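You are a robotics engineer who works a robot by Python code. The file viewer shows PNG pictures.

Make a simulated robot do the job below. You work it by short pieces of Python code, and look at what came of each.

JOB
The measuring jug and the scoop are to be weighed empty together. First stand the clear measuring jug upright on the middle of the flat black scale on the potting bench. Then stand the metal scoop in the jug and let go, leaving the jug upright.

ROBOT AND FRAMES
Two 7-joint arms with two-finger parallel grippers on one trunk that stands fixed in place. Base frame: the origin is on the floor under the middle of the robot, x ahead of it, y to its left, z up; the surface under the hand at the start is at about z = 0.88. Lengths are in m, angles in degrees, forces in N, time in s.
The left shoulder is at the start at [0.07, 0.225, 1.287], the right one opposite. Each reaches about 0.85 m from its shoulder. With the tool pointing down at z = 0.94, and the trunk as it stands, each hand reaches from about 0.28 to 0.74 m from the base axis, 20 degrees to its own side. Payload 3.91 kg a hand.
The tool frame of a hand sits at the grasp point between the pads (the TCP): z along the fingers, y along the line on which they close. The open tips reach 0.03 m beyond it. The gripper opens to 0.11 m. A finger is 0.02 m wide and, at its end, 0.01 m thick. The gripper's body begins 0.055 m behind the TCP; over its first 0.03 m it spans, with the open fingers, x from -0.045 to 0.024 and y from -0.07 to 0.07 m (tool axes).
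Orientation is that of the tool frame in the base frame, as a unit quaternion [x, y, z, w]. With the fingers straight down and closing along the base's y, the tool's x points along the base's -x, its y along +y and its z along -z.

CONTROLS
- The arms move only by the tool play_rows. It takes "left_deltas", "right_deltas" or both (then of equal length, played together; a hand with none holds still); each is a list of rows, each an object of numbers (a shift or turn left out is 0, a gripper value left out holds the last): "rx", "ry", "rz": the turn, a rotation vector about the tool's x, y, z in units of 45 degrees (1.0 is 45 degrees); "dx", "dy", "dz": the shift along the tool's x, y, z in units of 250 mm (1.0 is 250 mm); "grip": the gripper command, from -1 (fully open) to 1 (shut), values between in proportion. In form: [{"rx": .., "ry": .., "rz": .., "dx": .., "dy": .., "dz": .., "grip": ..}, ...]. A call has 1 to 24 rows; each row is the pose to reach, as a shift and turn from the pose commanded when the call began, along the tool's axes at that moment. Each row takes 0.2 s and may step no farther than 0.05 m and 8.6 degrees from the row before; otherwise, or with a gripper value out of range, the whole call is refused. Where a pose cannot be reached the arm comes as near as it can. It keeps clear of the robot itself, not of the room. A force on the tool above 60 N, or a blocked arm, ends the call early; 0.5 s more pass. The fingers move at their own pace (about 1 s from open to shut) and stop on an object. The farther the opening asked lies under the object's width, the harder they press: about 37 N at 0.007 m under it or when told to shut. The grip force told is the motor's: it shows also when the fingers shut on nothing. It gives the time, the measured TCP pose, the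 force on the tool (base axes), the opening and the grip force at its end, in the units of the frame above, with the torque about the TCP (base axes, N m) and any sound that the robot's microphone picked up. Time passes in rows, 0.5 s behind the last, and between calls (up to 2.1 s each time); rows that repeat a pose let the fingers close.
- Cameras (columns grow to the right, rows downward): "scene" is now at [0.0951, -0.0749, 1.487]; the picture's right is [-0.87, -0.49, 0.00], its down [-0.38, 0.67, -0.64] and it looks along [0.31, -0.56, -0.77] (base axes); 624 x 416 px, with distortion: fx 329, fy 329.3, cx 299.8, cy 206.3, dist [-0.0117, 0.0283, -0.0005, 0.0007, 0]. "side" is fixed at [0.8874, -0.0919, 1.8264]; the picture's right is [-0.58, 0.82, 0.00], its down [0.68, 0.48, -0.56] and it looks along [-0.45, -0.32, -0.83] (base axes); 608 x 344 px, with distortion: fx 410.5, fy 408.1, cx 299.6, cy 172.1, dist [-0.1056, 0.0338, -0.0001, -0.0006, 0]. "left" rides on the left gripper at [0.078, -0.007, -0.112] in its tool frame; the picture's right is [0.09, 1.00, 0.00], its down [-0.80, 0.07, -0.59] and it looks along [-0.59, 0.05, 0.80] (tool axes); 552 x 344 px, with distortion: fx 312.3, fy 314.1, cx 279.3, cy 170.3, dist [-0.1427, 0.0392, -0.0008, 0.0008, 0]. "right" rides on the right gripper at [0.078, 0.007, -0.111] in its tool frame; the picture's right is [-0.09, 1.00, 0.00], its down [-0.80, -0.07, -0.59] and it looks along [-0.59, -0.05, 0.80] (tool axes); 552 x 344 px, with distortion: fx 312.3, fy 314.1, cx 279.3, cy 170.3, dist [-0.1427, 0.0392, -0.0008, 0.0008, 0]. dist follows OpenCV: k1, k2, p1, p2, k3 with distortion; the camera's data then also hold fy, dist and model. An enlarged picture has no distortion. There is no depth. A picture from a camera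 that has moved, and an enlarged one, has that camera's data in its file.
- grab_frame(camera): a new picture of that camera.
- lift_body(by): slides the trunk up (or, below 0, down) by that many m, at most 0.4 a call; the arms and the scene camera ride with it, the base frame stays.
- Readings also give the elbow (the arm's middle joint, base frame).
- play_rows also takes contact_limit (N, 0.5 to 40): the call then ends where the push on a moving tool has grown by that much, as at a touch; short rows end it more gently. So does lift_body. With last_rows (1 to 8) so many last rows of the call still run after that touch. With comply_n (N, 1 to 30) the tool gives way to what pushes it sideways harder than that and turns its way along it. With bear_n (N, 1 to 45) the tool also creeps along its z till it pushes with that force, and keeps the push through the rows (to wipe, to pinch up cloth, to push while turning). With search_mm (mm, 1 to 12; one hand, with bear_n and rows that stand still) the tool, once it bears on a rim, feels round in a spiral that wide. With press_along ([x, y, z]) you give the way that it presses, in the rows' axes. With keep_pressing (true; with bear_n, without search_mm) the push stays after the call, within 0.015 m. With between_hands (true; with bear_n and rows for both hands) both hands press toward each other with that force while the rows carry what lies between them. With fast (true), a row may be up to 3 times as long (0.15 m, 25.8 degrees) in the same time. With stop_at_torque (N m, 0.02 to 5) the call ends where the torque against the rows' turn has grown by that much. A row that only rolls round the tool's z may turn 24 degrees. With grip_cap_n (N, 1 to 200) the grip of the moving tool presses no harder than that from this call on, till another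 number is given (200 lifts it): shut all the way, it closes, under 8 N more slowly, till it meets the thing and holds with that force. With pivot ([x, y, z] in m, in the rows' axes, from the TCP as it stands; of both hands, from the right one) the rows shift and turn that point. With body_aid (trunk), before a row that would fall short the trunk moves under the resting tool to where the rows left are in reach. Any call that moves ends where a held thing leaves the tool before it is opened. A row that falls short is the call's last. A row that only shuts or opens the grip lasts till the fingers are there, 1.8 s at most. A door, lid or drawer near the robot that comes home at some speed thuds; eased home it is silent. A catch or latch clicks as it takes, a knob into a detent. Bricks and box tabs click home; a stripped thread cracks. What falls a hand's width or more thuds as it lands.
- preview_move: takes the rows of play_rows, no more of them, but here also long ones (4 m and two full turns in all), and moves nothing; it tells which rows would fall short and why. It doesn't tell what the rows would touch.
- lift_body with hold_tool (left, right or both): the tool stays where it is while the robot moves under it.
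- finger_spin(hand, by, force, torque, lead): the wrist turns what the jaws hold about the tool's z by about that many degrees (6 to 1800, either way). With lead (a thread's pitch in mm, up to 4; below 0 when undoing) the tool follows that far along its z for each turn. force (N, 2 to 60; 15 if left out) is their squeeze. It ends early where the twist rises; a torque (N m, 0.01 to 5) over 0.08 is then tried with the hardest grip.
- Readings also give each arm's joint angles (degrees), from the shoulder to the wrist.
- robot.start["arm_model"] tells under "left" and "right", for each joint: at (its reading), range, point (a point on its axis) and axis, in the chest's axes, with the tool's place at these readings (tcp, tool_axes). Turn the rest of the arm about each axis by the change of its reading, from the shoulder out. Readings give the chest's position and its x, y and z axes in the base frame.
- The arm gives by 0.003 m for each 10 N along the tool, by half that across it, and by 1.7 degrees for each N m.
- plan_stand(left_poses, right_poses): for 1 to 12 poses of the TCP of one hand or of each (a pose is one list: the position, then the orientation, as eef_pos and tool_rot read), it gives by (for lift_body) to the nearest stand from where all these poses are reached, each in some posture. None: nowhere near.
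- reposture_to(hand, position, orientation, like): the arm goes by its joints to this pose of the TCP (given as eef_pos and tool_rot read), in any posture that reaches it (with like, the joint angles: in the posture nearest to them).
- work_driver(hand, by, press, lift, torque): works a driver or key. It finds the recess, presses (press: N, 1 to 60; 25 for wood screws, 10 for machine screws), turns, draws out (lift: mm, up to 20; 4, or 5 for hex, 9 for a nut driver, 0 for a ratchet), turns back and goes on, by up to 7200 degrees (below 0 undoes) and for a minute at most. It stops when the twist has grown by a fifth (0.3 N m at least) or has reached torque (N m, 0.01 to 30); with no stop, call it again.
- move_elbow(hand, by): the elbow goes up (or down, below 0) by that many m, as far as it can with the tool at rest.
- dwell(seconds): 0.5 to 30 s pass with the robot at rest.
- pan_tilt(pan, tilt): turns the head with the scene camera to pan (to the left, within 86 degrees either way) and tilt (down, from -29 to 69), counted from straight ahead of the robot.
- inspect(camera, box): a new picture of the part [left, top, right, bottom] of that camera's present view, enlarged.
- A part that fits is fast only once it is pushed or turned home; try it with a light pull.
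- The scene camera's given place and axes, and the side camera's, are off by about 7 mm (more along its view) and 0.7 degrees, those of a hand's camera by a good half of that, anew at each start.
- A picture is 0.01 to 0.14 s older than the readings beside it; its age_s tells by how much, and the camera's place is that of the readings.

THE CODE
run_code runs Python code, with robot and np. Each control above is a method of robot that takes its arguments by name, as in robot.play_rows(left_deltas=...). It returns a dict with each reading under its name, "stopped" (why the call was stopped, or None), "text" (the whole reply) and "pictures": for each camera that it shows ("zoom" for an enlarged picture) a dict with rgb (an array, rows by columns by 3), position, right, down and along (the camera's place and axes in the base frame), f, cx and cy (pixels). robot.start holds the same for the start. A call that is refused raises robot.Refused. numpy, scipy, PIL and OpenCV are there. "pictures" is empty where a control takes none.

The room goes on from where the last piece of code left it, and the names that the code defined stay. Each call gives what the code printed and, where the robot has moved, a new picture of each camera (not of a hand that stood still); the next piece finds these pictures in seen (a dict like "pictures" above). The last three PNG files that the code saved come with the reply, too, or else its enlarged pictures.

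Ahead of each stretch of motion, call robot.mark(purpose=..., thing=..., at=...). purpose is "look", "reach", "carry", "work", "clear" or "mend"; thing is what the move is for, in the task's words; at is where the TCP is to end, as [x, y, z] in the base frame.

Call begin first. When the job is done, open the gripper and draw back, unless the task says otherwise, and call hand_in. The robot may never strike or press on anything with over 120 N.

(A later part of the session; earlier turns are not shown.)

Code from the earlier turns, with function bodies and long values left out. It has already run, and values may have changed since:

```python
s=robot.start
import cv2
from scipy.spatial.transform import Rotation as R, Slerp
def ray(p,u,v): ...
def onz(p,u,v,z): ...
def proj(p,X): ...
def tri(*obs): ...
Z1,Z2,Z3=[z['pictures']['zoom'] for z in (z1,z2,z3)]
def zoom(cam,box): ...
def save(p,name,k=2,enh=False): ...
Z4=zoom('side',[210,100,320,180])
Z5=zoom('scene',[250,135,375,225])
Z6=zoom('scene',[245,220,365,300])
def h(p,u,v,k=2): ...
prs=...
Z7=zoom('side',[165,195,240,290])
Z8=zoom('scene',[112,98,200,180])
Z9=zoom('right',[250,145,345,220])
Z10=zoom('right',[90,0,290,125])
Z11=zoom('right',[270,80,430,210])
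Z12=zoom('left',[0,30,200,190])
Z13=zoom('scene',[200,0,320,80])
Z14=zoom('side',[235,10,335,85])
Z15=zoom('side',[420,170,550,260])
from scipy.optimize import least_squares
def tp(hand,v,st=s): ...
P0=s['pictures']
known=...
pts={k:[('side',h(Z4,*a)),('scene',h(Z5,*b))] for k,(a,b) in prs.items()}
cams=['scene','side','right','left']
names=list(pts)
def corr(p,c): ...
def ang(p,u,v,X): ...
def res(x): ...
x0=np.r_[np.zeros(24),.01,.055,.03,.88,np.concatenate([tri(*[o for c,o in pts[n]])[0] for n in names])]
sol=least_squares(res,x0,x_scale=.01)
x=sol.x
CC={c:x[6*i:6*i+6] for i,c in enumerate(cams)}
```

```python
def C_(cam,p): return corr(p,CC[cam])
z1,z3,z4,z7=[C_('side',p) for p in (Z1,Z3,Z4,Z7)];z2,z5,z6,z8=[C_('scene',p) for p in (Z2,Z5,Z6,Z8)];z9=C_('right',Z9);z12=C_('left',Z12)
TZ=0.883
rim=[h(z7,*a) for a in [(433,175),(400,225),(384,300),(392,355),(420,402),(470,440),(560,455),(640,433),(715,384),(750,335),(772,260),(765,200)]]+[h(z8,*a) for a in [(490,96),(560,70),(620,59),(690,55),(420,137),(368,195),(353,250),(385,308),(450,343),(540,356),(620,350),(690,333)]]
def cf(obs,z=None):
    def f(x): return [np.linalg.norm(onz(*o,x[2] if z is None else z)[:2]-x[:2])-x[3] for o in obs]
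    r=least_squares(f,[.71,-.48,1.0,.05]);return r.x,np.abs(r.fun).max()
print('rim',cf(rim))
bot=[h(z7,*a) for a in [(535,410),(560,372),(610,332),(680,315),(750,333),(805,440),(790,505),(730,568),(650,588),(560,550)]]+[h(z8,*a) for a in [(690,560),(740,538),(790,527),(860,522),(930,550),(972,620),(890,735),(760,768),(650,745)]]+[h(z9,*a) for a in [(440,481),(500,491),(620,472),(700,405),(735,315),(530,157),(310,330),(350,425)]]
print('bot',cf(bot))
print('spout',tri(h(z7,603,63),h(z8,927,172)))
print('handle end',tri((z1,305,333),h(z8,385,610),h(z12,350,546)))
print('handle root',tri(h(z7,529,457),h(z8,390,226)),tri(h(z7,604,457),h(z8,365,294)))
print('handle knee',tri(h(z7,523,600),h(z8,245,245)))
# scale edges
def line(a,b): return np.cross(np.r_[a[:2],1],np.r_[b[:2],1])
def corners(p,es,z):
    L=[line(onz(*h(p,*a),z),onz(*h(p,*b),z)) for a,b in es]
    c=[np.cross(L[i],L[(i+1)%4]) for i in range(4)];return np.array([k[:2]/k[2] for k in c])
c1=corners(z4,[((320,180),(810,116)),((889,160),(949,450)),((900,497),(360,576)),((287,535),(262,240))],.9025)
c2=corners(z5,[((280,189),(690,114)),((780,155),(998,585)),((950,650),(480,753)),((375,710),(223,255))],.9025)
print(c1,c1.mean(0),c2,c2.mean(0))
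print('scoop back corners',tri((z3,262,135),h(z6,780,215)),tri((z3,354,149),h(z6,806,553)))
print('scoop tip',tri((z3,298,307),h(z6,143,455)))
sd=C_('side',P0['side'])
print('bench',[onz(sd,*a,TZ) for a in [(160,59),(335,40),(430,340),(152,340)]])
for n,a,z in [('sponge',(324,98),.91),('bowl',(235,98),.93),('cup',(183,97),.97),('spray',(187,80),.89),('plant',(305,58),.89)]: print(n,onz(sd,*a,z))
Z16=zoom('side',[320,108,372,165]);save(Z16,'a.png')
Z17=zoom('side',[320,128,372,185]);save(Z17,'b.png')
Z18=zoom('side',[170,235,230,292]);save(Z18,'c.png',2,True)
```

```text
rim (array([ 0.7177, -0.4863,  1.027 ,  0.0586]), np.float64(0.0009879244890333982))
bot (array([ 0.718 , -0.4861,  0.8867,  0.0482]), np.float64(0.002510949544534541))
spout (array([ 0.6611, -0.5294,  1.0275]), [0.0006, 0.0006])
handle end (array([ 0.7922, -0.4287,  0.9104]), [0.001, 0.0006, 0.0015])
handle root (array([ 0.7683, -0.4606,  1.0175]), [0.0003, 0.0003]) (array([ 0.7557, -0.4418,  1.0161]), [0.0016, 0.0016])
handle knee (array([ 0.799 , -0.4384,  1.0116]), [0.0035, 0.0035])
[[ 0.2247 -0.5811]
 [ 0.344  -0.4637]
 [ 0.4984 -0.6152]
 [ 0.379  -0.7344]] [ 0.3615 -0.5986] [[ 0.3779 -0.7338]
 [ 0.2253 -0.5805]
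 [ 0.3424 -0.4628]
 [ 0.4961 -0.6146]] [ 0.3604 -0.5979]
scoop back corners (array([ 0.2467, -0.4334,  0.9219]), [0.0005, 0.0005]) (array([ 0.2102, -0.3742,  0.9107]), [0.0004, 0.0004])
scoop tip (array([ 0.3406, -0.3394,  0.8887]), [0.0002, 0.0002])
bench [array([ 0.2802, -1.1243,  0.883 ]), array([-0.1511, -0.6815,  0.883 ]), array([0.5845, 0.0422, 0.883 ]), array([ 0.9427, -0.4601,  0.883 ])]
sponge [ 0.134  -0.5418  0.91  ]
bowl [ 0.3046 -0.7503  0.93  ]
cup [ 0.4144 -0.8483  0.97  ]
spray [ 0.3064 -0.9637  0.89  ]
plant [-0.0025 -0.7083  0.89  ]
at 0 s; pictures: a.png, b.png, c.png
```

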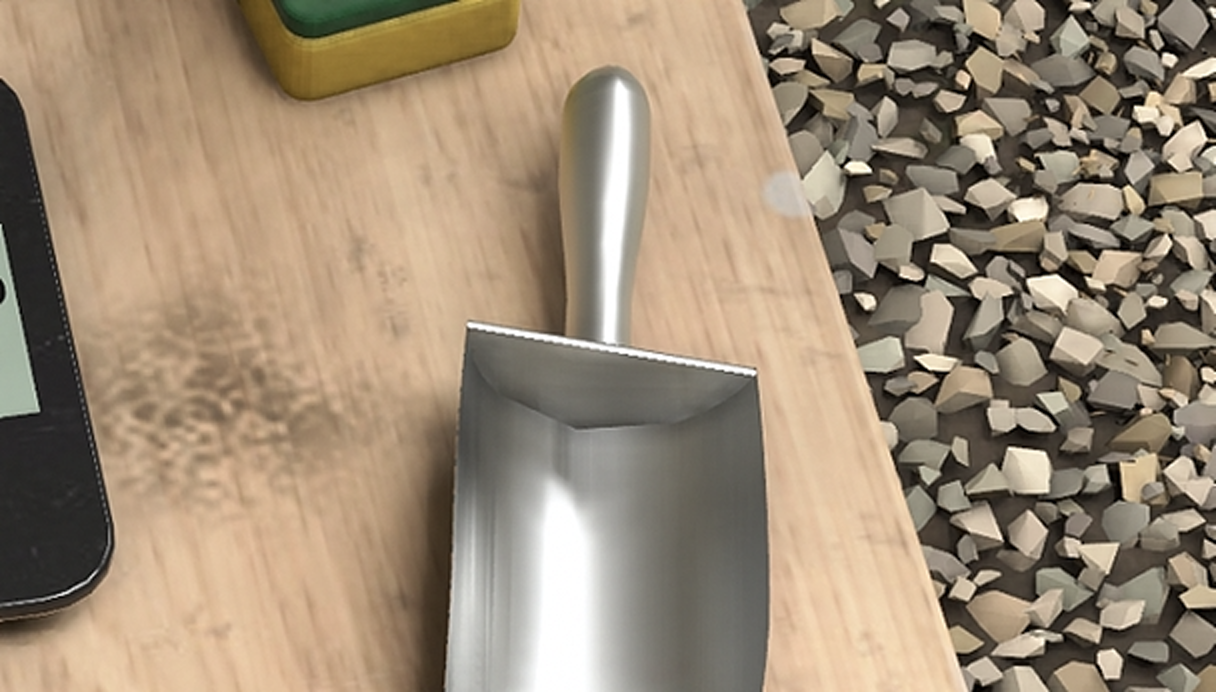

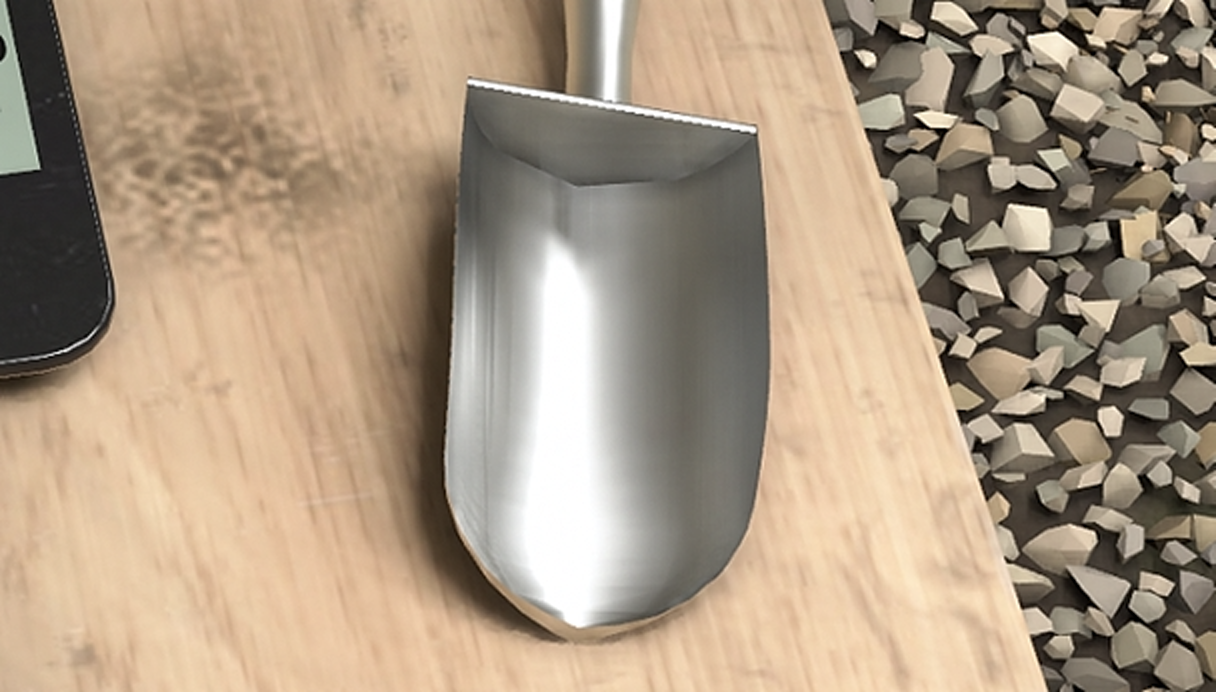

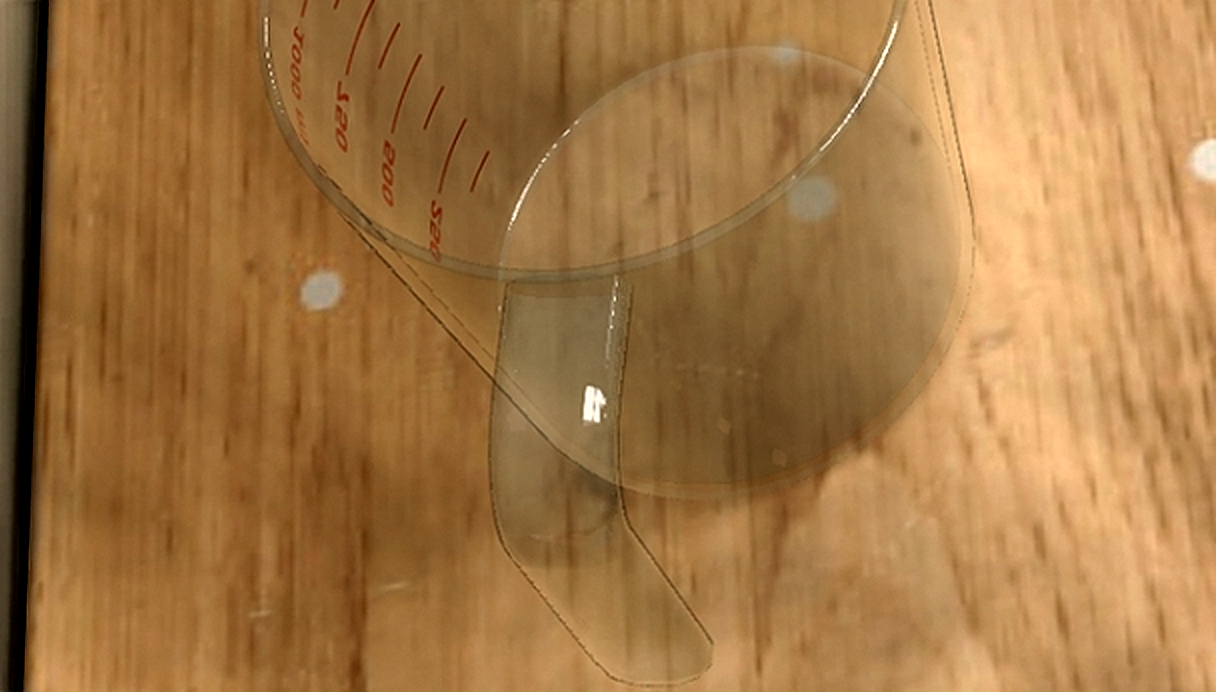

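```python
z16=C_('side',Z16);z17=C_('side',Z17)
def plane(p,a,b):
    o,d1=ray(*h(p,*a));_,d2=ray(*h(p,*b));n=np.cross(d1,d2);return o,n/np.linalg.norm(n)
o,n=plane(z6,(805,403),(1050,386))
def onpl(ob,o,n):
    c,d=ray(*ob);return c+d*((o-c)@n)/(d@n)
for a in [(598,335),(602,230),(605,150),(607,105),(610,68)]: print(a,onpl(h(z16,*a),o,n))
print('dia',np.linalg.norm(onz(*h(z16,561,150),.905)-onz(*h(z16,650,150),.905)),np.linalg.norm(onz(*h(z16,566,320),.905)-onz(*h(z16,631,320),.905)))
AM=s['arm_model']['right']
def fk(q,st=s):
    T=np.eye(4);P=[]
    for i in range(7):
        p=np.array(AM['point'][i]);a=np.array(AM['axis'][i]);a=a/np.linalg.norm(a)
        P.append(T[:3,:3]@p+T[:3,3])
        Rm=R.from_rotvec(a*np.radians(q[i]-AM['at'][i])).as_matrix()
        M=np.eye(4);M[:3,:3]=Rm;M[:3,3]=p-Rm@p;T=T@M
    Cx=np.array(st['chest axes']).T;c=np.array(st['chest position'])
    return c+Cx@(T[:3,:3]@AM['tcp']+T[:3,3]),Cx@T[:3,:3]@np.array(AM['tool_axes']).T,np.array([c+Cx@p for p in P])
print(fk(AM['at']))
lo,hi=np.array(AM['range']).T
def ik(p,Rm,q0,w=.0003):
    def f(q):
        a,B,_=fk(q);return np.r_[(a-p)*10,R.from_matrix(B@Rm.T).as_rotvec()*2,(q-q0)*w]
    r=least_squares(f,np.clip(q0,lo+1.1,hi-1.1),bounds=(lo+1,hi-1));return r.x,np.linalg.norm(r.fun[:3])/10,np.degrees(np.linalg.norm(r.fun[3:6])/2)
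def az(a): return np.array([np.cos(np.radians(a)),np.sin(np.radians(a)),0])
UP=np.array([0,0,1.])
def frame(y,z):
    z=z/np.linalg.norm(z);y=y-z*(y@z);y/=np.linalg.norm(y);return np.stack([np.cross(y,z),y,z],1)
def rows_for(poses,p0,R0):
    out=[]
    for ps in poses:
        p,Rm=ps[:2];d=R0.T@(p-p0)/.25;r=np.degrees(R.from_matrix(R0.T@Rm).as_rotvec())/45
        row=dict(zip(['dx','dy','dz','rx','ry','rz'],map(float,np.r_[d,r])))
        if len(ps)>2 and ps[2] is not None: row['grip']=float(ps[2])
        out.append(row)
    return out
JC=np.array([.7178,-.4862,TZ]);SC=np.array([.361,-.5983,.9025])
def juggrasp(phi,tilt=0,zg=1.022):
    r=az(phi);z=-UP*np.cos(np.radians(3.9))-r*np.sin(np.radians(3.9));F=frame(r,z)
    F=F@R.from_euler('y',-tilt,degrees=True).as_matrix()
    return np.r_[JC[:2],zg]+r*(.0586-(1.027-zg)*.068),F
p0=np.array(s['right_eef_pos']);R0=R.from_quat(s['right_tool_rot']).as_matrix()
for phi,t in [(158,0),(145,0),(145,10),(130,0),(130,15)]:
    p,F=juggrasp(phi,t)
    print(phi,t,p,F[:,2],ik(p,F,np.array(AM['at'])))
    print(robot.preview_move(right_deltas=rows_for([(p-F[:,2]*.07,F),(p,F)],p0,R0))['text'])
```

```text
(598, 335) [ 0.2185 -0.4124  0.905 ]
(602, 230) [ 0.1926 -0.4277  0.9081]
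(605, 150) [ 0.1725 -0.4396  0.9105]
(607, 105) [ 0.161  -0.4463  0.912 ]
(610, 68) [ 0.1517 -0.4514  0.9137]
dia 0.02185538423435176 0.015571837484020246
(array([ 0.387 , -0.488 ,  1.2876]), array([[-1.    , -0.    ,  0.0029],
       [ 0.    ,  1.    , -0.0013],
       [-0.0029, -0.0013, -1.    ]]), array([[ 0.0695, -0.155 ,  1.2867],
       [ 0.0695, -0.225 ,  1.2867],
       [ 0.0722, -0.2794,  1.3583],
       [ 0.0983, -0.4068,  1.5244],
       [ 0.3832, -0.4281,  1.5229],
       [ 0.3864, -0.4878,  1.4776],
       [ 0.3866, -0.4879,  1.4226]]))
158 0 [ 0.6638 -0.4644  1.022 ] [ 0.0631 -0.0255 -0.9977] (array([-65.    , 146.    ,  20.5993,  55.9786, -38.3852,  39.7703,
        56.158 ]), np.float64(0.023247141627162734), np.float64(7.4521272969026615))
right hand would fall short: row 1, 2 (row 1: joint 1, 2, 5 at its end (1 is at the shoulder); short by 0.06 m and 13.0 degrees; another posture of the arm reaches the last pose; with body_aid the robot looks for a place from which the rows are in reach)
145 0 [ 0.6701 -0.4528  1.022 ] [ 0.0557 -0.039  -0.9977] (array([-65.    , 146.    ,  23.0348,  57.015 , -40.4513,  37.4032,
        68.7212]), np.float64(0.026416913848158096), np.float64(8.47238310722456))
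right hand would fall short: row 1, 2 (row 1: joint 1, 2, 5 at its end (1 is at the shoulder); short by 0.07 m and 11.0 degrees; another posture of the arm reaches the last pose; with body_aid the robot looks for a place from which the rows are in reach)
145 10 [ 0.6701 -0.4528  1.022 ] [ 0.1545  0.1038 -0.9825] (array([-65.    , 146.    ,  15.889 ,  55.4252, -24.2285,  45.2744,
        78.2468]), np.float64(0.016854923920421323), np.float64(4.681770004070324))
right hand would fall short: row 1, 2 (row 1: joint 1, 2 at its end (1 is at the shoulder); short by 0.02 m and 3.0 degrees; another posture of the arm reaches the last pose; with body_aid the robot looks for a place from which the rows are in reach)
130 0 [ 0.6804 -0.4416  1.022 ] [ 0.0437 -0.0521 -0.9977] (array([-65.    , 146.    ,  25.151 ,  57.9403, -41.6036,  35.1479,
        83.7694]), np.float64(0.03206212730250077), np.float64(10.200573356048292))
right hand would fall short: row 1, 2 (row 1: joint 2, 5 at its end (1 is at the shoulder); short by 0.088 m and 10.0 degrees; another posture of the arm reaches the last pose; with body_aid the robot looks for a place from which the rows are in reach)
130 15 [ 0.6804 -0.4416  1.022 ] [ 0.2405  0.116  -0.9637] (array([-65.    , 146.    ,  16.0258,  56.6589, -19.8494,  41.932 ,
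        96.2981]), np.float64(0.013378513546468244), np.float64(3.2825176561806186))
right hand would fall short: row 2 (row 2: joint 1, 2 at its end (1 is at the shoulder); short by 0.031 m and 0.0 degrees; another posture of the arm reaches the last pose; with body_aid the robot looks for a place from which the rows are in reach)
at 0 s; pictures: scene, side
```

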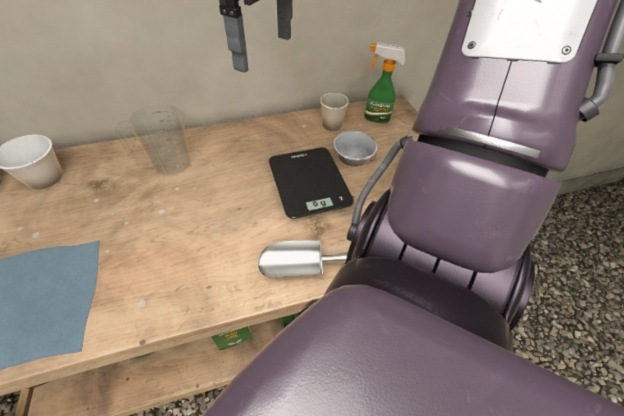

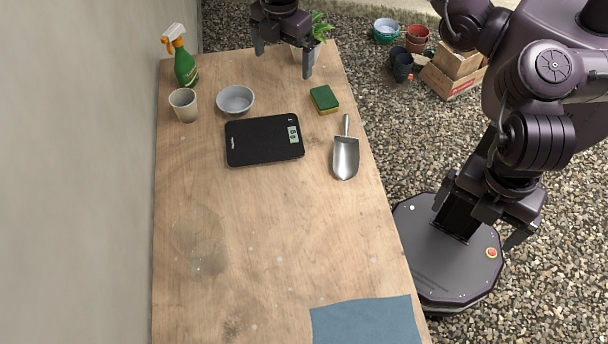

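```python
rng=np.random.default_rng(0)
mid=(lo+hi)/2;half=(hi-lo)/2
def ikc(p,Rm,q0):
    def f(q):
        a,B,_=fk(q);return np.r_[(a-p)*30,R.from_matrix(B@Rm.T).as_rotvec()*6,.05*((q-mid)/half)**3]
    r=least_squares(f,np.clip(q0,lo+1.1,hi-1.1),bounds=(lo+1,hi-1),max_nfev=60);return r.x,np.linalg.norm(r.fun[:3])/30,np.degrees(np.linalg.norm(r.fun[3:6])/6)
def sols(p,F,n=10):
    out=[]
    for i in range(n):
        q,e,a=ikc(p,F,mid+half*rng.uniform(-.8,.8,7))
        if e<.002 and a<1 and all(np.abs(q-o).max()>15 for o in out): out.append(q)
    return out
def show(p,F,n=8):
    for q in sols(p,F,n): print('   ',np.round(q),'margin',np.round(np.min(np.minimum(q-lo,hi-q))),'elbow',fk(q)[2][3])
import time;t0=time.time()
for phi,t in [(158,0),(140,0),(130,15)]:
    p,F=juggrasp(phi,t);print('jug',phi,t);show(p,F)
HG=np.array([.1745,-.4383,.9103]);ta=30.5
def scoopgrasp(alpha,camup):
    z=-UP*np.cos(np.radians(alpha))+az(ta)*np.sin(np.radians(alpha))
    return HG,frame(az(ta-90 if camup else ta+90),z)
for al,cu in [(30,0),(45,0),(45,1)]:
    p,F=scoopgrasp(al,cu);print('scoop',al,cu,'cam',p+F@[.078,.007,-.111]);show(p,F)
print(time.time()-t0)
```

```text
jug 158 0
    [ 60.  20.  14.  39. -20. -97. -73.] margin 18.0 elbow [ 0.3211 -0.3337  1.1631]
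jug 140 0
    [ 66.  22.  11.  29. -36. -94. -38.] margin 21.0 elbow [ 0.3301 -0.3395  1.1898]
    [ 62.  17.   5.  37.  18. -97. -85.] margin 18.0 elbow [ 0.3311 -0.3148  1.1688]
jug 130 15
    [ 97.  21. 146.  25.  61.  39. 171.] margin 1.0 elbow [ 0.3451 -0.3437  1.3053]
    [ 59.  19.  26.  39. -43. -91. -28.] margin 24.0 elbow [ 0.3197 -0.3326  1.1594]
    [  96.   31. -129.   27.  -59.   40.   59.] margin 18.0 elbow [ 0.3355 -0.364   1.3041]
scoop 30 0 cam [ 0.0649 -0.4947  0.9674]
    [  29.  125. -107.  126.    9.   14.   53.] margin 18.0 elbow [-0.0105 -0.4825  1.4196]
    [136.  54. 111. 124.  55.   5.  70.] margin 20.0 elbow [ 0.1857 -0.4799  1.396 ]
    [-63.  20.  62. 122. -76.  -3.  23.] margin 3.0 elbow [-0.1736 -0.3426  1.1545]
    [ -8. 122. -88. 126.  32.  11.  62.] margin 18.0 elbow [ 0.09   -0.4906  1.426 ]
scoop 45 0 cam [ 0.0558 -0.5001  0.9336]
    [ -5. 112. -98. 117.  51.  21.  61.] margin 27.0 elbow [ 0.0754 -0.5102  1.3818]
scoop 45 1 cam [ 0.1579 -0.4562  1.0439]
    [ 142.   68.  104.  115.   66.   15. -113.] margin 18.0 elbow [ 0.1322 -0.5099  1.3597]
    [   3.  113. -103.  117.   48.   22. -120.] margin 27.0 elbow [ 0.0605 -0.5088  1.3854]
2.3191466331481934
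at 0 s; pictures: none, as the robot has not moved
```

```python
qa=np.array(AM['at'])
for dz in (0,.08,.15,.22):
  for phi,t in [(158,0),(145,10),(130,15),(130,25),(120,30),(110,35)]:
    p,F=juggrasp(phi,t);q,e,a=ikc(p+UP*dz,F,ik(p+UP*dz,F,qa)[0])
    print(dz,phi,t,np.round(q),round(e,4),round(a,1))
```

```text
0 158 0 [-65. 146.  21.  56. -38.  40.  56.] 0.0232 7.5
0 145 10 [-65. 146.  16.  55. -24.  45.  78.] 0.0168 4.7
0 130 15 [-65. 146.  16.  57. -20.  42.  96.] 0.0134 3.3
0 130 25 [-65. 146.   6.  57.   4.  42. 111.] 0.0053 1.0
0 120 30 [-65. 146.   6.  59.   6.  35. 121.] 0.0005 0.1
0 110 35 [-65. 140.  18.  64.  -6.  24. 118.] 0.0001 0.0
0.08 158 0 [-65. 146.  36.  45. -63.  39.  37.] 0.0175 6.8
0.08 145 10 [-65. 146.  31.  44. -53.  48.  56.] 0.0098 3.9
0.08 130 15 [-65. 146.  32.  46. -48.  47.  75.] 0.0047 1.8
0.08 130 25 [-60. 141.  24.  54. -27.  48.  88.] 0.0 0.0
0.08 120 30 [-59. 137.  28.  60. -27.  38.  96.] 0.0 0.0
0.08 110 35 [-58. 135.  30.  65. -26.  27. 105.] 0.0 0.0
0.15 158 0 [-65. 146.  53.  36. -81.  28.  23.] 0.0216 8.4
0.15 145 10 [-61. 146.  39.  41. -67.  45.  46.] 0.0148 6.1
0.15 130 15 [-61. 146.  40.  41. -64.  44.  63.] 0.0092 3.8
0.15 130 25 [-54. 144.  22.  51. -33.  54.  87.] 0.0 0.0
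0.15 120 30 [-53. 139.  30.  57. -36.  43.  93.] 0.0 0.0
0.15 110 35 [-52. 135.  34.  63. -36.  31. 102.] 0.0 0.0
0.22 158 0 [-57. 146.  50.  38. -83.  30.  23.] 0.0286 11.9
0.22 145 10 [-55. 146.  43.  39. -75.  43.  41.] 0.023 9.4
0.22 130 15 [-55. 146.  42.  41. -70.  44.  60.] 0.0171 7.0
0.22 130 25 [-51. 146.  27.  45. -47.  58.  76.] 0.0036 1.6
0.22 120 30 [-48. 144.  26.  51. -40.  51.  92.] 0.0 0.0
0.22 110 35 [-48. 139.  35.  57. -44.  37.  99.] 0.0 0.0
at 0 s; pictures: none, as the robot has not moved
```

```python
def Rz(a): return R.from_euler('z',a,degrees=True).as_matrix()
# scoop frame: a = towards the tip, o = open side, origin at the tip
TIP=np.array([.3406,-.3394,.8887])
BC1,BC2=np.array([.2467,-.4334,.9219]),np.array([.2102,-.3742,.9107])
lat=(BC2-BC1)/np.linalg.norm(BC2-BC1)
sa=az(30.8)+UP*.035;sa/=np.linalg.norm(sa);lat-=sa*(lat@sa);lat/=np.linalg.norm(lat);so=np.cross(sa,lat)
SF=np.stack([sa,lat,so],1)
for n_,X in [('bc1',BC1),('bc2',BC2),('root',[.2185,-.4124,.905]),('HG',HG),('end',[.1517,-.4514,.913])]: print(n_,SF.T@(np.array(X)-TIP))
def scoop_pose(beta,lean):
    # open side faces azimuth beta, and the scoop leans that way by lean
    l=np.radians(lean);a=-(UP*np.cos(l)+az(beta)*np.sin(l));o=az(beta)*np.cos(l)-UP*np.sin(l)
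    return np.stack([a,np.cross(o,a),o],1)
def tool_for(tip,S,g): 
    M=S@SF.T;return tip+M@(g[0]-TIP),M@g[1]
def interp(A,B,n):
    sl=Slerp([0,1],R.from_matrix([A[1],B[1]]));return [(A[0]+(B[0]-A[0])*t,sl(t).as_matrix()) for t in np.linspace(0,1,n+1)[1:]]
def ikf(p,Rm,q0):
    def f(q):
        a,B,_=fk(q);return np.r_[(a-p)*30,R.from_matrix(B@Rm.T).as_rotvec()*6,.04*((q-mid)/half)**5,(q-q0)*.002]
    r=least_squares(f,np.clip(q0,lo+1.1,hi-1.1),bounds=(lo+1,hi-1),max_nfev=30);return r.x,np.linalg.norm(r.fun[:3])/30,np.degrees(np.linalg.norm(r.fun[3:6])/6)
def follow(q,A,B,n=8):
    me=0;mg=99;ms=0
    for p,F in interp(A,B,n):
        q1,e,a=ikf(p,F,q);me=max(me,e+a*.002);mg=min(mg,np.min(np.minimum(q1-lo,hi-q1)));ms=max(ms,np.abs(q1-q).max());q=q1
    return q,(round(float(me),3),round(mg),round(ms))
g=juggrasp(150)
for q0 in ([60,20,14,39,-20,-97,-73],[85,30,70,25,-70,-60,0],[96,31,-129,27,-59,40,59]):
    q,e,a=ikf(*g,np.array(q0,float));print('START',np.round(q),e,a)
    M=Rz(-30);pl=(SC+M@(g[0]-JC),M@g[1]);q,i=follow(q,g,pl);print(' place',np.round(q),i,fk(q)[2][3])
    up=(pl[0]+UP*.08,pl[1]);q1,i=follow(q,pl,up,2)
    for al,cu in [(45,0),(45,1)]:
        sg=scoopgrasp(al,cu);pre=(sg[0]+UP*.1,sg[1])
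        q,i=follow(q1,up,pre,10);q,j=follow(q,pre,sg,3);print(' scoop',al,cu,np.round(q),i,j,fk(q)[2][3])
        q2,j=follow(q,sg,pre,3)
        for be in (30,75,120):
            fin=tool_for(SC+UP*.004,scoop_pose(be,8),sg);ab=(fin[0]+UP*.17,fin[1])
            q,i=follow(q2,pre,ab,10);qq,j=follow(q,ab,fin,4);print('    beta',be,np.round(q),i,np.round(qq),j)
```

```text
bc1 [-0.1275 -0.0382  0.032 ]
bc2 [-0.129   0.0322  0.032 ]
root [-0.1416 -0.0036  0.021 ]
HG [-0.1924 -0.0044  0.028 ]
end [-0.2186 -0.0045  0.0316]
START [ 60.  19.  13.  39. -16. -97. -68.] 5.919666494922577e-06 0.002493702410645035
 place [   7.    9.   50.  117.    0. -114.  -80.] (0.043, 1, 17) [ 0.1178 -0.2888  0.9969]
 scoop 45 0 [  40.  -20.  117.  126.   -0. -114. -140.] (0.1, 1, 18) (0.091, 1, 56) [ 0.2486 -0.1394  1.0609]
    beta 30 [  38.   63.   -9.   80.    0. -114.  -73.] (0.205, 1, 40) [  76.   34.  -37.    4.   -3. -114.  -55.] (0.192, 1, 75)
    beta 75 [  -8.   59.   30.  122.   -0. -114.  -99.] (0.099, 1, 31) [ -12.   53.   15.  115.    0. -114.  -80.] (0.086, 1, 5)
    beta 120 [   3.   37.   41.  136.   -1. -114. -147.] (0.087, 1, 23) [ -35.   33.   39.  136.   -1.  -87. -117.] (0.0, 5, 11)
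 scoop 45 1 [ -62.   15.   62.  114.  -74.   11. -168.] (0.114, 1, 114) (0.0, 1, 6) [-0.1762 -0.3216  1.1428]
    beta 30 [ -27.  146.   -7.   80.  -83.   33. -119.] (0.265, 1, 84) [ -56.  146.    1.   70.  -83.   37. -111.] (0.108, 1, 8)
    beta 75 [ -65.   73.   82.  122.  -83.  -63. -171.] (0.182, 1, 13) [ -65.   89.   56.  107.  -83.  -51. -153.] (0.169, 1, 11)
    beta 120 [ -65.   67.   82.  138.  -83.  -65. -171.] (0.134, 1, 15) [ -65.   74.   56.  129.  -83.  -73. -171.] (0.118, 1, 8)
START [ 72.  26.   6.  19. -51. -87. -35.] 0.00023781475048302437 0.06124275176065562
 place [   7.    9.   50.  117.    0. -114.  -80.] (0.043, 1, 43) [ 0.1178 -0.2888  0.9969]
 scoop 45 0 [  40.  -20.  117.  126.   -0. -114. -140.] (0.1, 1, 18) (0.091, 1, 56) [ 0.2486 -0.1394  1.0609]
    beta 30 [  38.   63.   -9.   80.    0. -114.  -73.] (0.205, 1, 40) [  76.   34.  -37.    4.   -3. -114.  -55.] (0.192, 1, 75)
    beta 75 [  -8.   59.   30.  122.   -0. -114.  -99.] (0.099, 1, 31) [ -12.   53.   15.  115.    0. -114.  -80.] (0.086, 1, 5)
    beta 120 [   3.   37.   41.  136.   -1. -114. -147.] (0.087, 1, 23) [ -35.   33.   39.  136.   -1.  -87. -117.] (0.0, 5, 11)
 scoop 45 1 [ -62.   15.   62.  114.  -74.   11. -168.] (0.114, 1, 114) (0.0, 1, 6) [-0.1762 -0.3216  1.1428]
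    beta 30 [ -27.  146.   -7.   80.  -83.   33. -119.] (0.265, 1, 84) [ -56.  146.    1.   70.  -83.   37. -111.] (0.108, 1, 8)
    beta 75 [ -65.   73.   82.  122.  -83.  -63. -171.] (0.182, 1, 13) [ -65.   89.   56.  107.  -83.  -51. -153.] (0.169, 1, 11)
    beta 120 [ -65.   67.   82.  138.  -83.  -65. -171.] (0.134, 1, 15) [ -65.   74.   56.  129.  -83.  -73. -171.] (0.118, 1, 8)
START [  94.   21. -146.   17.  -64.   50.   39.] 0.005646020129713565 2.281465314541028
 place [ 139.   87. -146.   89.  -83.    0.   61.] (0.072, 1, 19) [ 0.1009 -0.5238  1.2975]
 scoop 45 0 [  45.  124. -126.  119.   18.   28.   48.] (0.14, 1, 72) (0.0, 10, 7) [-0.0471 -0.4839  1.3856]
    beta 30 [-27. 146.  -7.  80. -83.  33.  61.] (0.127, 1, 65) [-56. 146.   1.  70. -83.  37.  69.] (0.108, 1, 8)
    beta 75 [-11. 146.  -3. 106. -83.   8.  41.] (0.058, 1, 86) [-44. 146.   6. 101. -83.   5.  62.] (0.043, 1, 9)
    beta 120 [ 24. 142. -17. 133. -73. -12.  11.] (0.149, 1, 143) [ -0. 124. -24. 133. -69. -42.  25.] (0.0, 8, 8)
 scoop 45 1 [ -10.  112.  -95.  116.   54.   20. -118.] (0.128, 1, 98) (0.0, 19, 7) [ 0.0849 -0.5107  1.3791]
    beta 30 [ -27.  146.   -7.   80.  -83.   33. -119.] (0.127, 1, 85) [ -56.  146.    1.   70.  -83.   37. -111.] (0.108, 1, 8)
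    beta 75 [ -11.  146.   -3.  106.  -83.    8. -138.] (0.058, 1, 103) [ -44.  146.    6.  101.  -83.    5. -118.] (0.043, 1, 9)
    beta 120 [ -31.  146.  -92.  100.   83.   -7. -171.] (0.239, 1, 29) [  -7.  133.  -23.  134.  -62.  -39. -152.] (0.224, 1, 142)
at 0 s; pictures: none, as the robot has not moved
```

```python
PT=np.array(AM['point']);AX=np.array(AM['axis']);AX/=np.linalg.norm(AX,axis=1)[:,None]
KX=[np.array([[0,-a[2],a[1]],[a[2],0,-a[0]],[-a[1],a[0],0]]) for a in AX];K2=[k@k for k in KX]
CX=np.array(s['chest axes']).T;CP=np.array(s['chest position']);TA=R.from_matrix(np.array(AM['tool_axes']).T).as_matrix();TC=np.array(AM['tcp']);I3=np.eye(3)
def fkj(q,dz=0):
    Rm=CX.copy();t=CP+UP*dz;P=np.zeros((7,3));A=np.zeros((7,3));d=np.radians(q-qa)
    for i in range(7):
        P[i]=Rm@PT[i]+t;A[i]=Rm@AX[i]
        Rm=Rm@(I3+np.sin(d[i])*KX[i]+(1-np.cos(d[i]))*K2[i]);t=P[i]-Rm@PT[i]
    p=Rm@TC+t
    return p,Rm@TA,P,np.vstack([np.cross(A,p-P).T,A.T*.25])
def ikq(p,F,q0,dz=0,it=40,kn=.03):
    q=np.array(q0,float)
    for k in range(it):
        a,B,P,J=fkj(q,dz);e=np.r_[p-a,cv2.Rodrigues(F@B.T)[0][:,0]*.25]
        u=(q-mid)/half;hr=np.radians(half)
        A_=np.vstack([J*30,np.diag(kn*5*u**4/hr),np.eye(7)*.1,np.eye(7)*.3])
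        b=np.r_[e*30,-kn*u**5,-np.radians(q-q0)*.1,np.zeros(7)]
        dq=np.linalg.lstsq(A_,b,rcond=None)[0]
        blk=((q>=hi-1.01)&(dq>0))|((q<=lo+1.01)&(dq<0))
        if blk.any():
            A_[:,blk]=0;dq=np.linalg.lstsq(A_,b,rcond=None)[0]
        dq=np.degrees(dq);m=np.abs(dq).max()
        q=np.clip(q+dq*min(1,15/max(m,1e-9)),lo+1,hi-1)
        if m<.05:break
    return q,np.linalg.norm(e)
def fol(q,A,B,n=8,d0=0,d1=None):
    d1=d0 if d1 is None else d1;me=0;mg=99;ms=0
    for (p,F),dz in zip(interp(A,B,n),np.linspace(d0,d1,n+1)[1:]):
        q1,e=ikq(p,F,q,dz);me=max(me,e);mg=min(mg,np.min(np.minimum(q1-lo,hi-q1)));ms=max(ms,np.abs(q1-q).max());q=q1
    return q,(round(float(me),3),round(mg),round(ms))
g=juggrasp(150)
for D in (.08,.15):
    q,e=ikq(*g,[60,20,14,39,-20,-97,-73]);print('D',D,np.round(q),e)
    lf=(g[0]+UP*D,g[1]);M=Rz(-30);pl=(SC+M@(g[0]-JC),M@g[1]);up=(pl[0]+UP*.07,pl[1])
    q,i=fol(q,lf,up,8,D);q,j=fol(q,up,pl,3,D);print(' place',np.round(q),i,j,fkj(q,D)[2][3])
    q1,i=fol(q,pl,up,2,D)
    for al,cu in [(30,0),(30,1),(45,1)]:
        sg=scoopgrasp(al,cu);pre=(sg[0]+UP*.1,sg[1])
        q,i=fol(q1,up,pre,14,D);q,j=fol(q,pre,sg,3,D);print(' scoop',al,cu,np.round(q),i,j,fkj(q,D)[2][3])
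        q2,j=fol(q,sg,pre,3,D)
        for be in (75,100,120,150):
            fin=tool_for(SC+UP*.004,scoop_pose(be,8),sg);ab=(fin[0]+UP*.165,fin[1])
            q,i=fol(q2,pre,ab,14,D);qq,j=fol(q,ab,fin,4,D);print('    beta',be,np.round(q),i,np.round(qq),j)
```

```text
D 0.08 [ 60.  19.  13.  39. -16. -97. -68.] 7.89559126116889e-06
 place [   7.    9.   50.  108.   -1. -114.  -80.] (0.046, 1, 17) (0.032, 1, 4) [ 0.116  -0.2848  1.0757]
 scoop 30 0 [  29.  -19.  110.  115.   -2. -110. -135.] (0.051, 1, 5) (0.024, 1, 8) [ 0.2034 -0.1453  1.1096]
    beta 75 [ -15.   63.   19.  118.   -9. -114.  -78.] (0.094, 1, 14) [  -9.   59.   -4.  103.   -9. -114.  -58.] (0.082, 1, 9)
    beta 100 [ -36.   65.   35.  131.   -0. -114.  -90.] (0.044, 1, 15) [ -29.   74.   -1.  118.    2. -107.  -62.] (0.0, 1, 14)
    beta 120 [-12.  31.  50. 139. -72. -95. -73.] (0.044, 1, 22) [-56.  77.  30. 124. -69. -90.  -1.] (0.0, 7, 22)
    beta 150 [  56.  -11.  100.  138.  -83.  -76. -171.] (0.043, 1, 47) [   7.  -21.   86.  126.  -52.  -36. -171.] (0.0, 1, 42)
 scoop 30 1 [ -54.   16.   53.  109.  -72.  -11. -171.] (0.406, 1, 57) (0.372, 1, 100) [-0.1533 -0.3229  1.1901]
    beta 75 [   4.   46.   23.  101.  -83. -114. -171.] (0.299, 1, 81) [   7.   45.    2.   84.  -83. -114. -171.] (0.184, 1, 7)
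    beta 100 [ -65.   72.   67.  129.  -83.  -76. -171.] (0.168, 1, 11) [ -16.   54.    1.  106.  -83. -114. -171.] (0.181, 1, 40)
    beta 120 [ -65.   62.   86.  140.  -83.  -66. -171.] (0.195, 1, 7) [ -38.   73.   17.  122.  -83.  -93. -171.] (0.148, 1, 34)
    beta 150 [ -65.   69.  114.  143.  -83.   -7. -171.] (0.342, 1, 20) [ -65.  146.  -22.  128.  -64.  -90. -108.] (0.186, 1, 89)
 scoop 45 1 [ -65.   25.   45.  103.  -55.   15. -171.] (0.437, 1, 44) (0.007, 1, 119) [-0.1663 -0.3629  1.2411]
    beta 75 [ -65.   81.   83.  112.  -83.  -58. -167.] (0.203, 1, 18) [ -60.  146.   11.   94.  -81.    2. -112.] (0.17, 1, 72)
    beta 100 [ -65.   66.   77.  127.  -83.  -58. -171.] (0.138, 1, 6) [ -65.   97.   40.  110.  -83.  -55. -149.] (0.153, 1, 20)
    beta 120 [ -65.   59.   84.  134.  -83.  -50. -171.] (0.154, 1, 5) [ -65.   80.   48.  124.  -83.  -68. -171.] (0.128, 1, 11)
    beta 150 [ -65.   25.  145.  143.  -57.   20. -171.] (0.391, 1, 53) [ -65.   15.  135.  143.  -57.   20. -171.] (0.542, 1, 10)
D 0.15 [ 60.  19.  13.  39. -16. -97. -68.] 7.89559126116889e-06
 place [   4.    5.   50.  101.    0. -104.  -80.] (0.004, 1, 17) (0.0, 4, 4) [ 0.1013 -0.269   1.141 ]
 scoop 30 0 [  27.  -17.  112.  102.    1. -100. -140.] (0.001, 1, 8) (0.0, 4, 6) [ 0.1964 -0.1555  1.1731]
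    beta 75 [ -17.   62.   13.  114.   -9. -114.  -69.] (0.075, 1, 34) [   3.   55.  -21.   91.   -9. -114.  -50.] (0.065, 1, 10)
    beta 100 [ -22.   53.   23.  126.  -34. -114.  -63.] (0.0, 1, 23) [ -14.   65.  -14.  108.  -30. -105.  -33.] (0.0, 3, 13)
    beta 120 [-36.  50.  44. 134. -77. -91. -34.] (0.0, 1, 21) [-65.  93.  16. 117. -33. -88.  -9.] (0.0, 1, 28)
    beta 150 [  24.   -9.   95.  134.  -82.  -53. -151.] (0.0, 1, 14) [ -13.  -19.   68.  117.  -33.  -22. -171.] (0.0, 1, 15)
 scoop 30 1 [ -60.   29.   34.   99.  -48.   -2. -171.] (0.287, 1, 88) (0.0, 1, 13) [-0.1447 -0.382   1.2957]
    beta 75 [ -45.  146.    2.  103.  -83.   -3. -117.] (0.192, 1, 61) [ -65.  146.   11.   97.  -83.   -5. -106.] (0.073, 1, 9)
    beta 100 [ -10.   38.   29.  115.  -83. -114. -171.] (0.194, 1, 56) [  -8.   46.    1.   97.  -83. -114. -171.] (0.136, 1, 8)
    beta 120 [ -39.   68.   40.  132.  -83.  -82. -171.] (0.122, 1, 27) [  11.   79.  -48.  111.  -83.  -93. -154.] (0.038, 1, 52)
    beta 150 [ -65.   73.   68.  143.  -83.  -72. -171.] (0.162, 1, 10) [ -65.  146.  -35.  122.   24.  -77. -171.] (0.111, 1, 73)
 scoop 45 1 [ -64.   35.   26.   91.  -36.   22. -171.] (0.112, 1, 86) (0.007, 1, 9) [-0.1376 -0.4063  1.3156]
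    beta 75 [ -43.  146.    4.  101.  -83.    9. -119.] (0.145, 1, 68) [ -65.  146.    8.   94.  -71.   -0. -108.] (0.027, 1, 8)
    beta 100 [ -65.   76.   77.  124.  -83.  -57. -165.] (0.097, 1, 11) [ -65.  144.    5.  108.  -67.  -26. -113.] (0.076, 1, 39)
    beta 120 [ -65.   64.   70.  132.  -83.  -60. -171.] (0.106, 1, 7) [ -43.  106.   -2.  118.  -58.  -63. -160.] (0.105, 1, 43)
    beta 150 [ -65.   77.   84.  143.  -83.  -44. -171.] (0.225, 1, 17) [ -63.  146.  -30.  121.    4.  -65. -171.] (0.182, 1, 91)
at 0 s; pictures: none, as the robot has not moved
```

```python
def mg_(q): return np.min(np.minimum(q-lo,hi-q))
def show2(p,F,dz,n=25):
    out=[]
    for i in range(n):
        q=mid+half*rng.uniform(-.9,.9,7)
        for k in range(6):
            q,e=ikq(p,F,q,dz,kn=.15)
            if e>.01 and k>0:break
        if e<.001 and all(np.abs(q-o).max()>20 for o in out): out.append(q)
    for q in sorted(out,key=lambda q:-mg_(q)): print('   ',np.round(q),'m',round(mg_(q)),'elbow',np.round(fkj(q,dz)[2][3],2))
g=juggrasp(150);M=Rz(-30);pl=(SC+M@(g[0]-JC),M@g[1])
for D in (0,.15):
    print('=== D',D)
    print('jug');show2(*g,D)
    print('place');show2(*pl,D)
    sg=scoopgrasp(30,0);print('scoop');show2(*sg,D)
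    for be in (90,120):
        fin=tool_for(SC+UP*.004,scoop_pose(be,8),sg);print('fin',be);show2(*fin,D);print('above');show2(fin[0]+UP*.165,fin[1],D)
```

```text
=== D 0
jug
    [ 68.  24.  11.  26. -45. -92. -41.] m 23 elbow [ 0.33 -0.35  1.2 ]
    [ 59.  18.   9.  41.   4. -98. -84.] m 17 elbow [ 0.32 -0.32  1.16]
place
    [122.   6. 112. 108.  54.  20. 125.] m 29 elbow [ 0.33 -0.27  1.44]
    [  8. 122. -34. 108. -56.  19.  73.] m 25 elbow [ 0.07 -0.49  1.44]
scoop
    [136.  54. 111. 124.  55.   5.  70.] m 20 elbow [ 0.19 -0.48  1.4 ]
    [-18. 122. -83. 125.  38.  10.  64.] m 19 elbow [ 0.11 -0.49  1.42]
    [  8. 122. -96. 126.  23.  12.  58.] m 18 elbow [ 0.05 -0.49  1.43]
    [-62.  19.  63. 121. -77.  -4.  22.] m 4 elbow [-0.17 -0.34  1.15]
fin 90
    [ 26. -18.  29. 113.  77.  -3. 138.] m 5 elbow [ 0.21 -0.14  1.04]
above
    [ 53. -18.  29. 117.  78.   7. 108.] m 5 elbow [ 0.31 -0.14  1.13]
fin 120
    [-48.  57.  46. 134. -67. -90. -31.] m 10 elbow [-0.03 -0.49  1.18]
    [ -7.  -4.  23. 134.  64. -41. 147.] m 10 elbow [ 0.05 -0.21  0.99]
    [ 51. 107. -96. 135.  51. -88. -99.] m 9 elbow [ 0.01 -0.52  1.33]
    [  74.  112. -110.  136.   23.  -86.  -83.] m 8 elbow [-0.02 -0.51  1.31]
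    [  87.  115. -115.  137.    1.  -86.  -70.] m 7 elbow [-0.04 -0.5   1.29]
    [-37. 141.  -9. 132. -81. -49.  65.] m 3 elbow [ 0.23 -0.41  1.46]
    [117. -19. 146. 136. -33. -32.  91.] m 1 elbow [ 0.33 -0.14  1.4 ]
above
    [ 54. -17.  35. 139.  78. -30.  76.] m 5 elbow [ 0.31 -0.15  1.13]
    [ 14. 141. -15. 139. -79. -31.  26.] m 5 elbow [ 0.03 -0.42  1.52]
    [ 115.  115. -116.  140.   55. -103. -147.] m 4 elbow [-0.03 -0.5   1.23]
    [   5.   27.   49.  141.  -49. -102. -112.] m 3 elbow [ 0.1  -0.38  1.03]
    [164. -19. 141. 142. -19. -18.  44.] m 2 elbow [ 0.16 -0.14  1.56]
    [ -15.   39.   48.  142.  -14. -100. -124.] m 2 elbow [ 0.02 -0.43  1.07]
=== D 0.15
jug
place
    [-17. 103. -24.  98. -47.   4.  70.] m 37 elbow [ 0.1  -0.52  1.49]
    [  6.  97. -38.  96. -55.  -0.  65.] m 29 elbow [ 0.08 -0.52  1.46]
    [ 96.  10. 121.  97.  55.  -0. 134.] m 26 elbow [ 0.36 -0.29  1.46]
    [ 34.  94. -63.  96. -59.  -3.  63.] m 25 elbow [ 0.07 -0.53  1.45]
    [-42.  79.  26.  93. -71. -12.  55.] m 13 elbow [ 0.05 -0.52  1.39]
    [   5.    5.   52.  101.   -5. -104.  -77.] m 11 elbow [ 0.11 -0.27  1.14]
scoop
    [ -4.  92. -88. 101.  28.   6.  58.] m 43 elbow [ 0.07 -0.53  1.43]
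    [146.  88. 121. 101.  29.   6.  59.] m 24 elbow [ 0.07 -0.53  1.43]
    [-47.  15.  46.  96. -66. -14.  -3.] m 18 elbow [-0.13 -0.32  1.23]
    [  32.  -13.  124.  101.  -30. -101. -120.] m 10 elbow [ 0.22 -0.17  1.18]
    [   8.  -12.   82.   94.   76. -109.  171.] m 1 elbow [ 0.11 -0.18  1.14]
fin 90
    [ 14. -16.  32.  95.  71.  -3. 166.] m 6 elbow [ 0.16 -0.15  1.16]
    [  -2.   65.  -28.  102.   -2. -111.  -53.] m 4 elbow [ 0.08 -0.49  1.3 ]
    [ 90. -19. 145. 101. -30.  17. 108.] m 2 elbow [ 0.36 -0.14  1.42]
above
    [ 28. -18.  29. 114.  77.  -2. 135.] m 5 elbow [ 0.22 -0.14  1.19]
fin 120
    [ 52.  86. -96. 115. -53. -89.   5.] m 26 elbow [ 0.1  -0.52  1.41]
    [-43.  96. -12. 118.  -8. -88. -28.] m 23 elbow [ 0.1  -0.52  1.44]
    [ -29.   26.    1.  113.   70.  -41. -162.] m 10 elbow [-0.04 -0.36  1.19]
    [ 82. -20. 146. 116. -43. -24. 115.] m 1 elbow [ 0.35 -0.13  1.38]
    [-13. -19.  34. 117.  34. -20. 171.] m 1 elbow [ 0.02 -0.14  1.15]
above
    [ -3.  -4.  24. 135.  66. -42. 141.] m 9 elbow [ 0.07 -0.21  1.14]
    [-45.  53.  48. 135. -65. -89. -40.] m 9 elbow [-0.04 -0.47  1.31]
    [  60.  109. -102.  136.   52.  -88. -104.] m 8 elbow [ 0.   -0.52  1.47]
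    [  99.  120. -119.  138.   -8.  -86.  -71.] m 6 elbow [-0.06 -0.49  1.41]
    [-32. 141. -10. 134. -80. -49.  62.] m 4 elbow [ 0.21 -0.42  1.62]
at 0 s; pictures: none, as the robot has not moved
```

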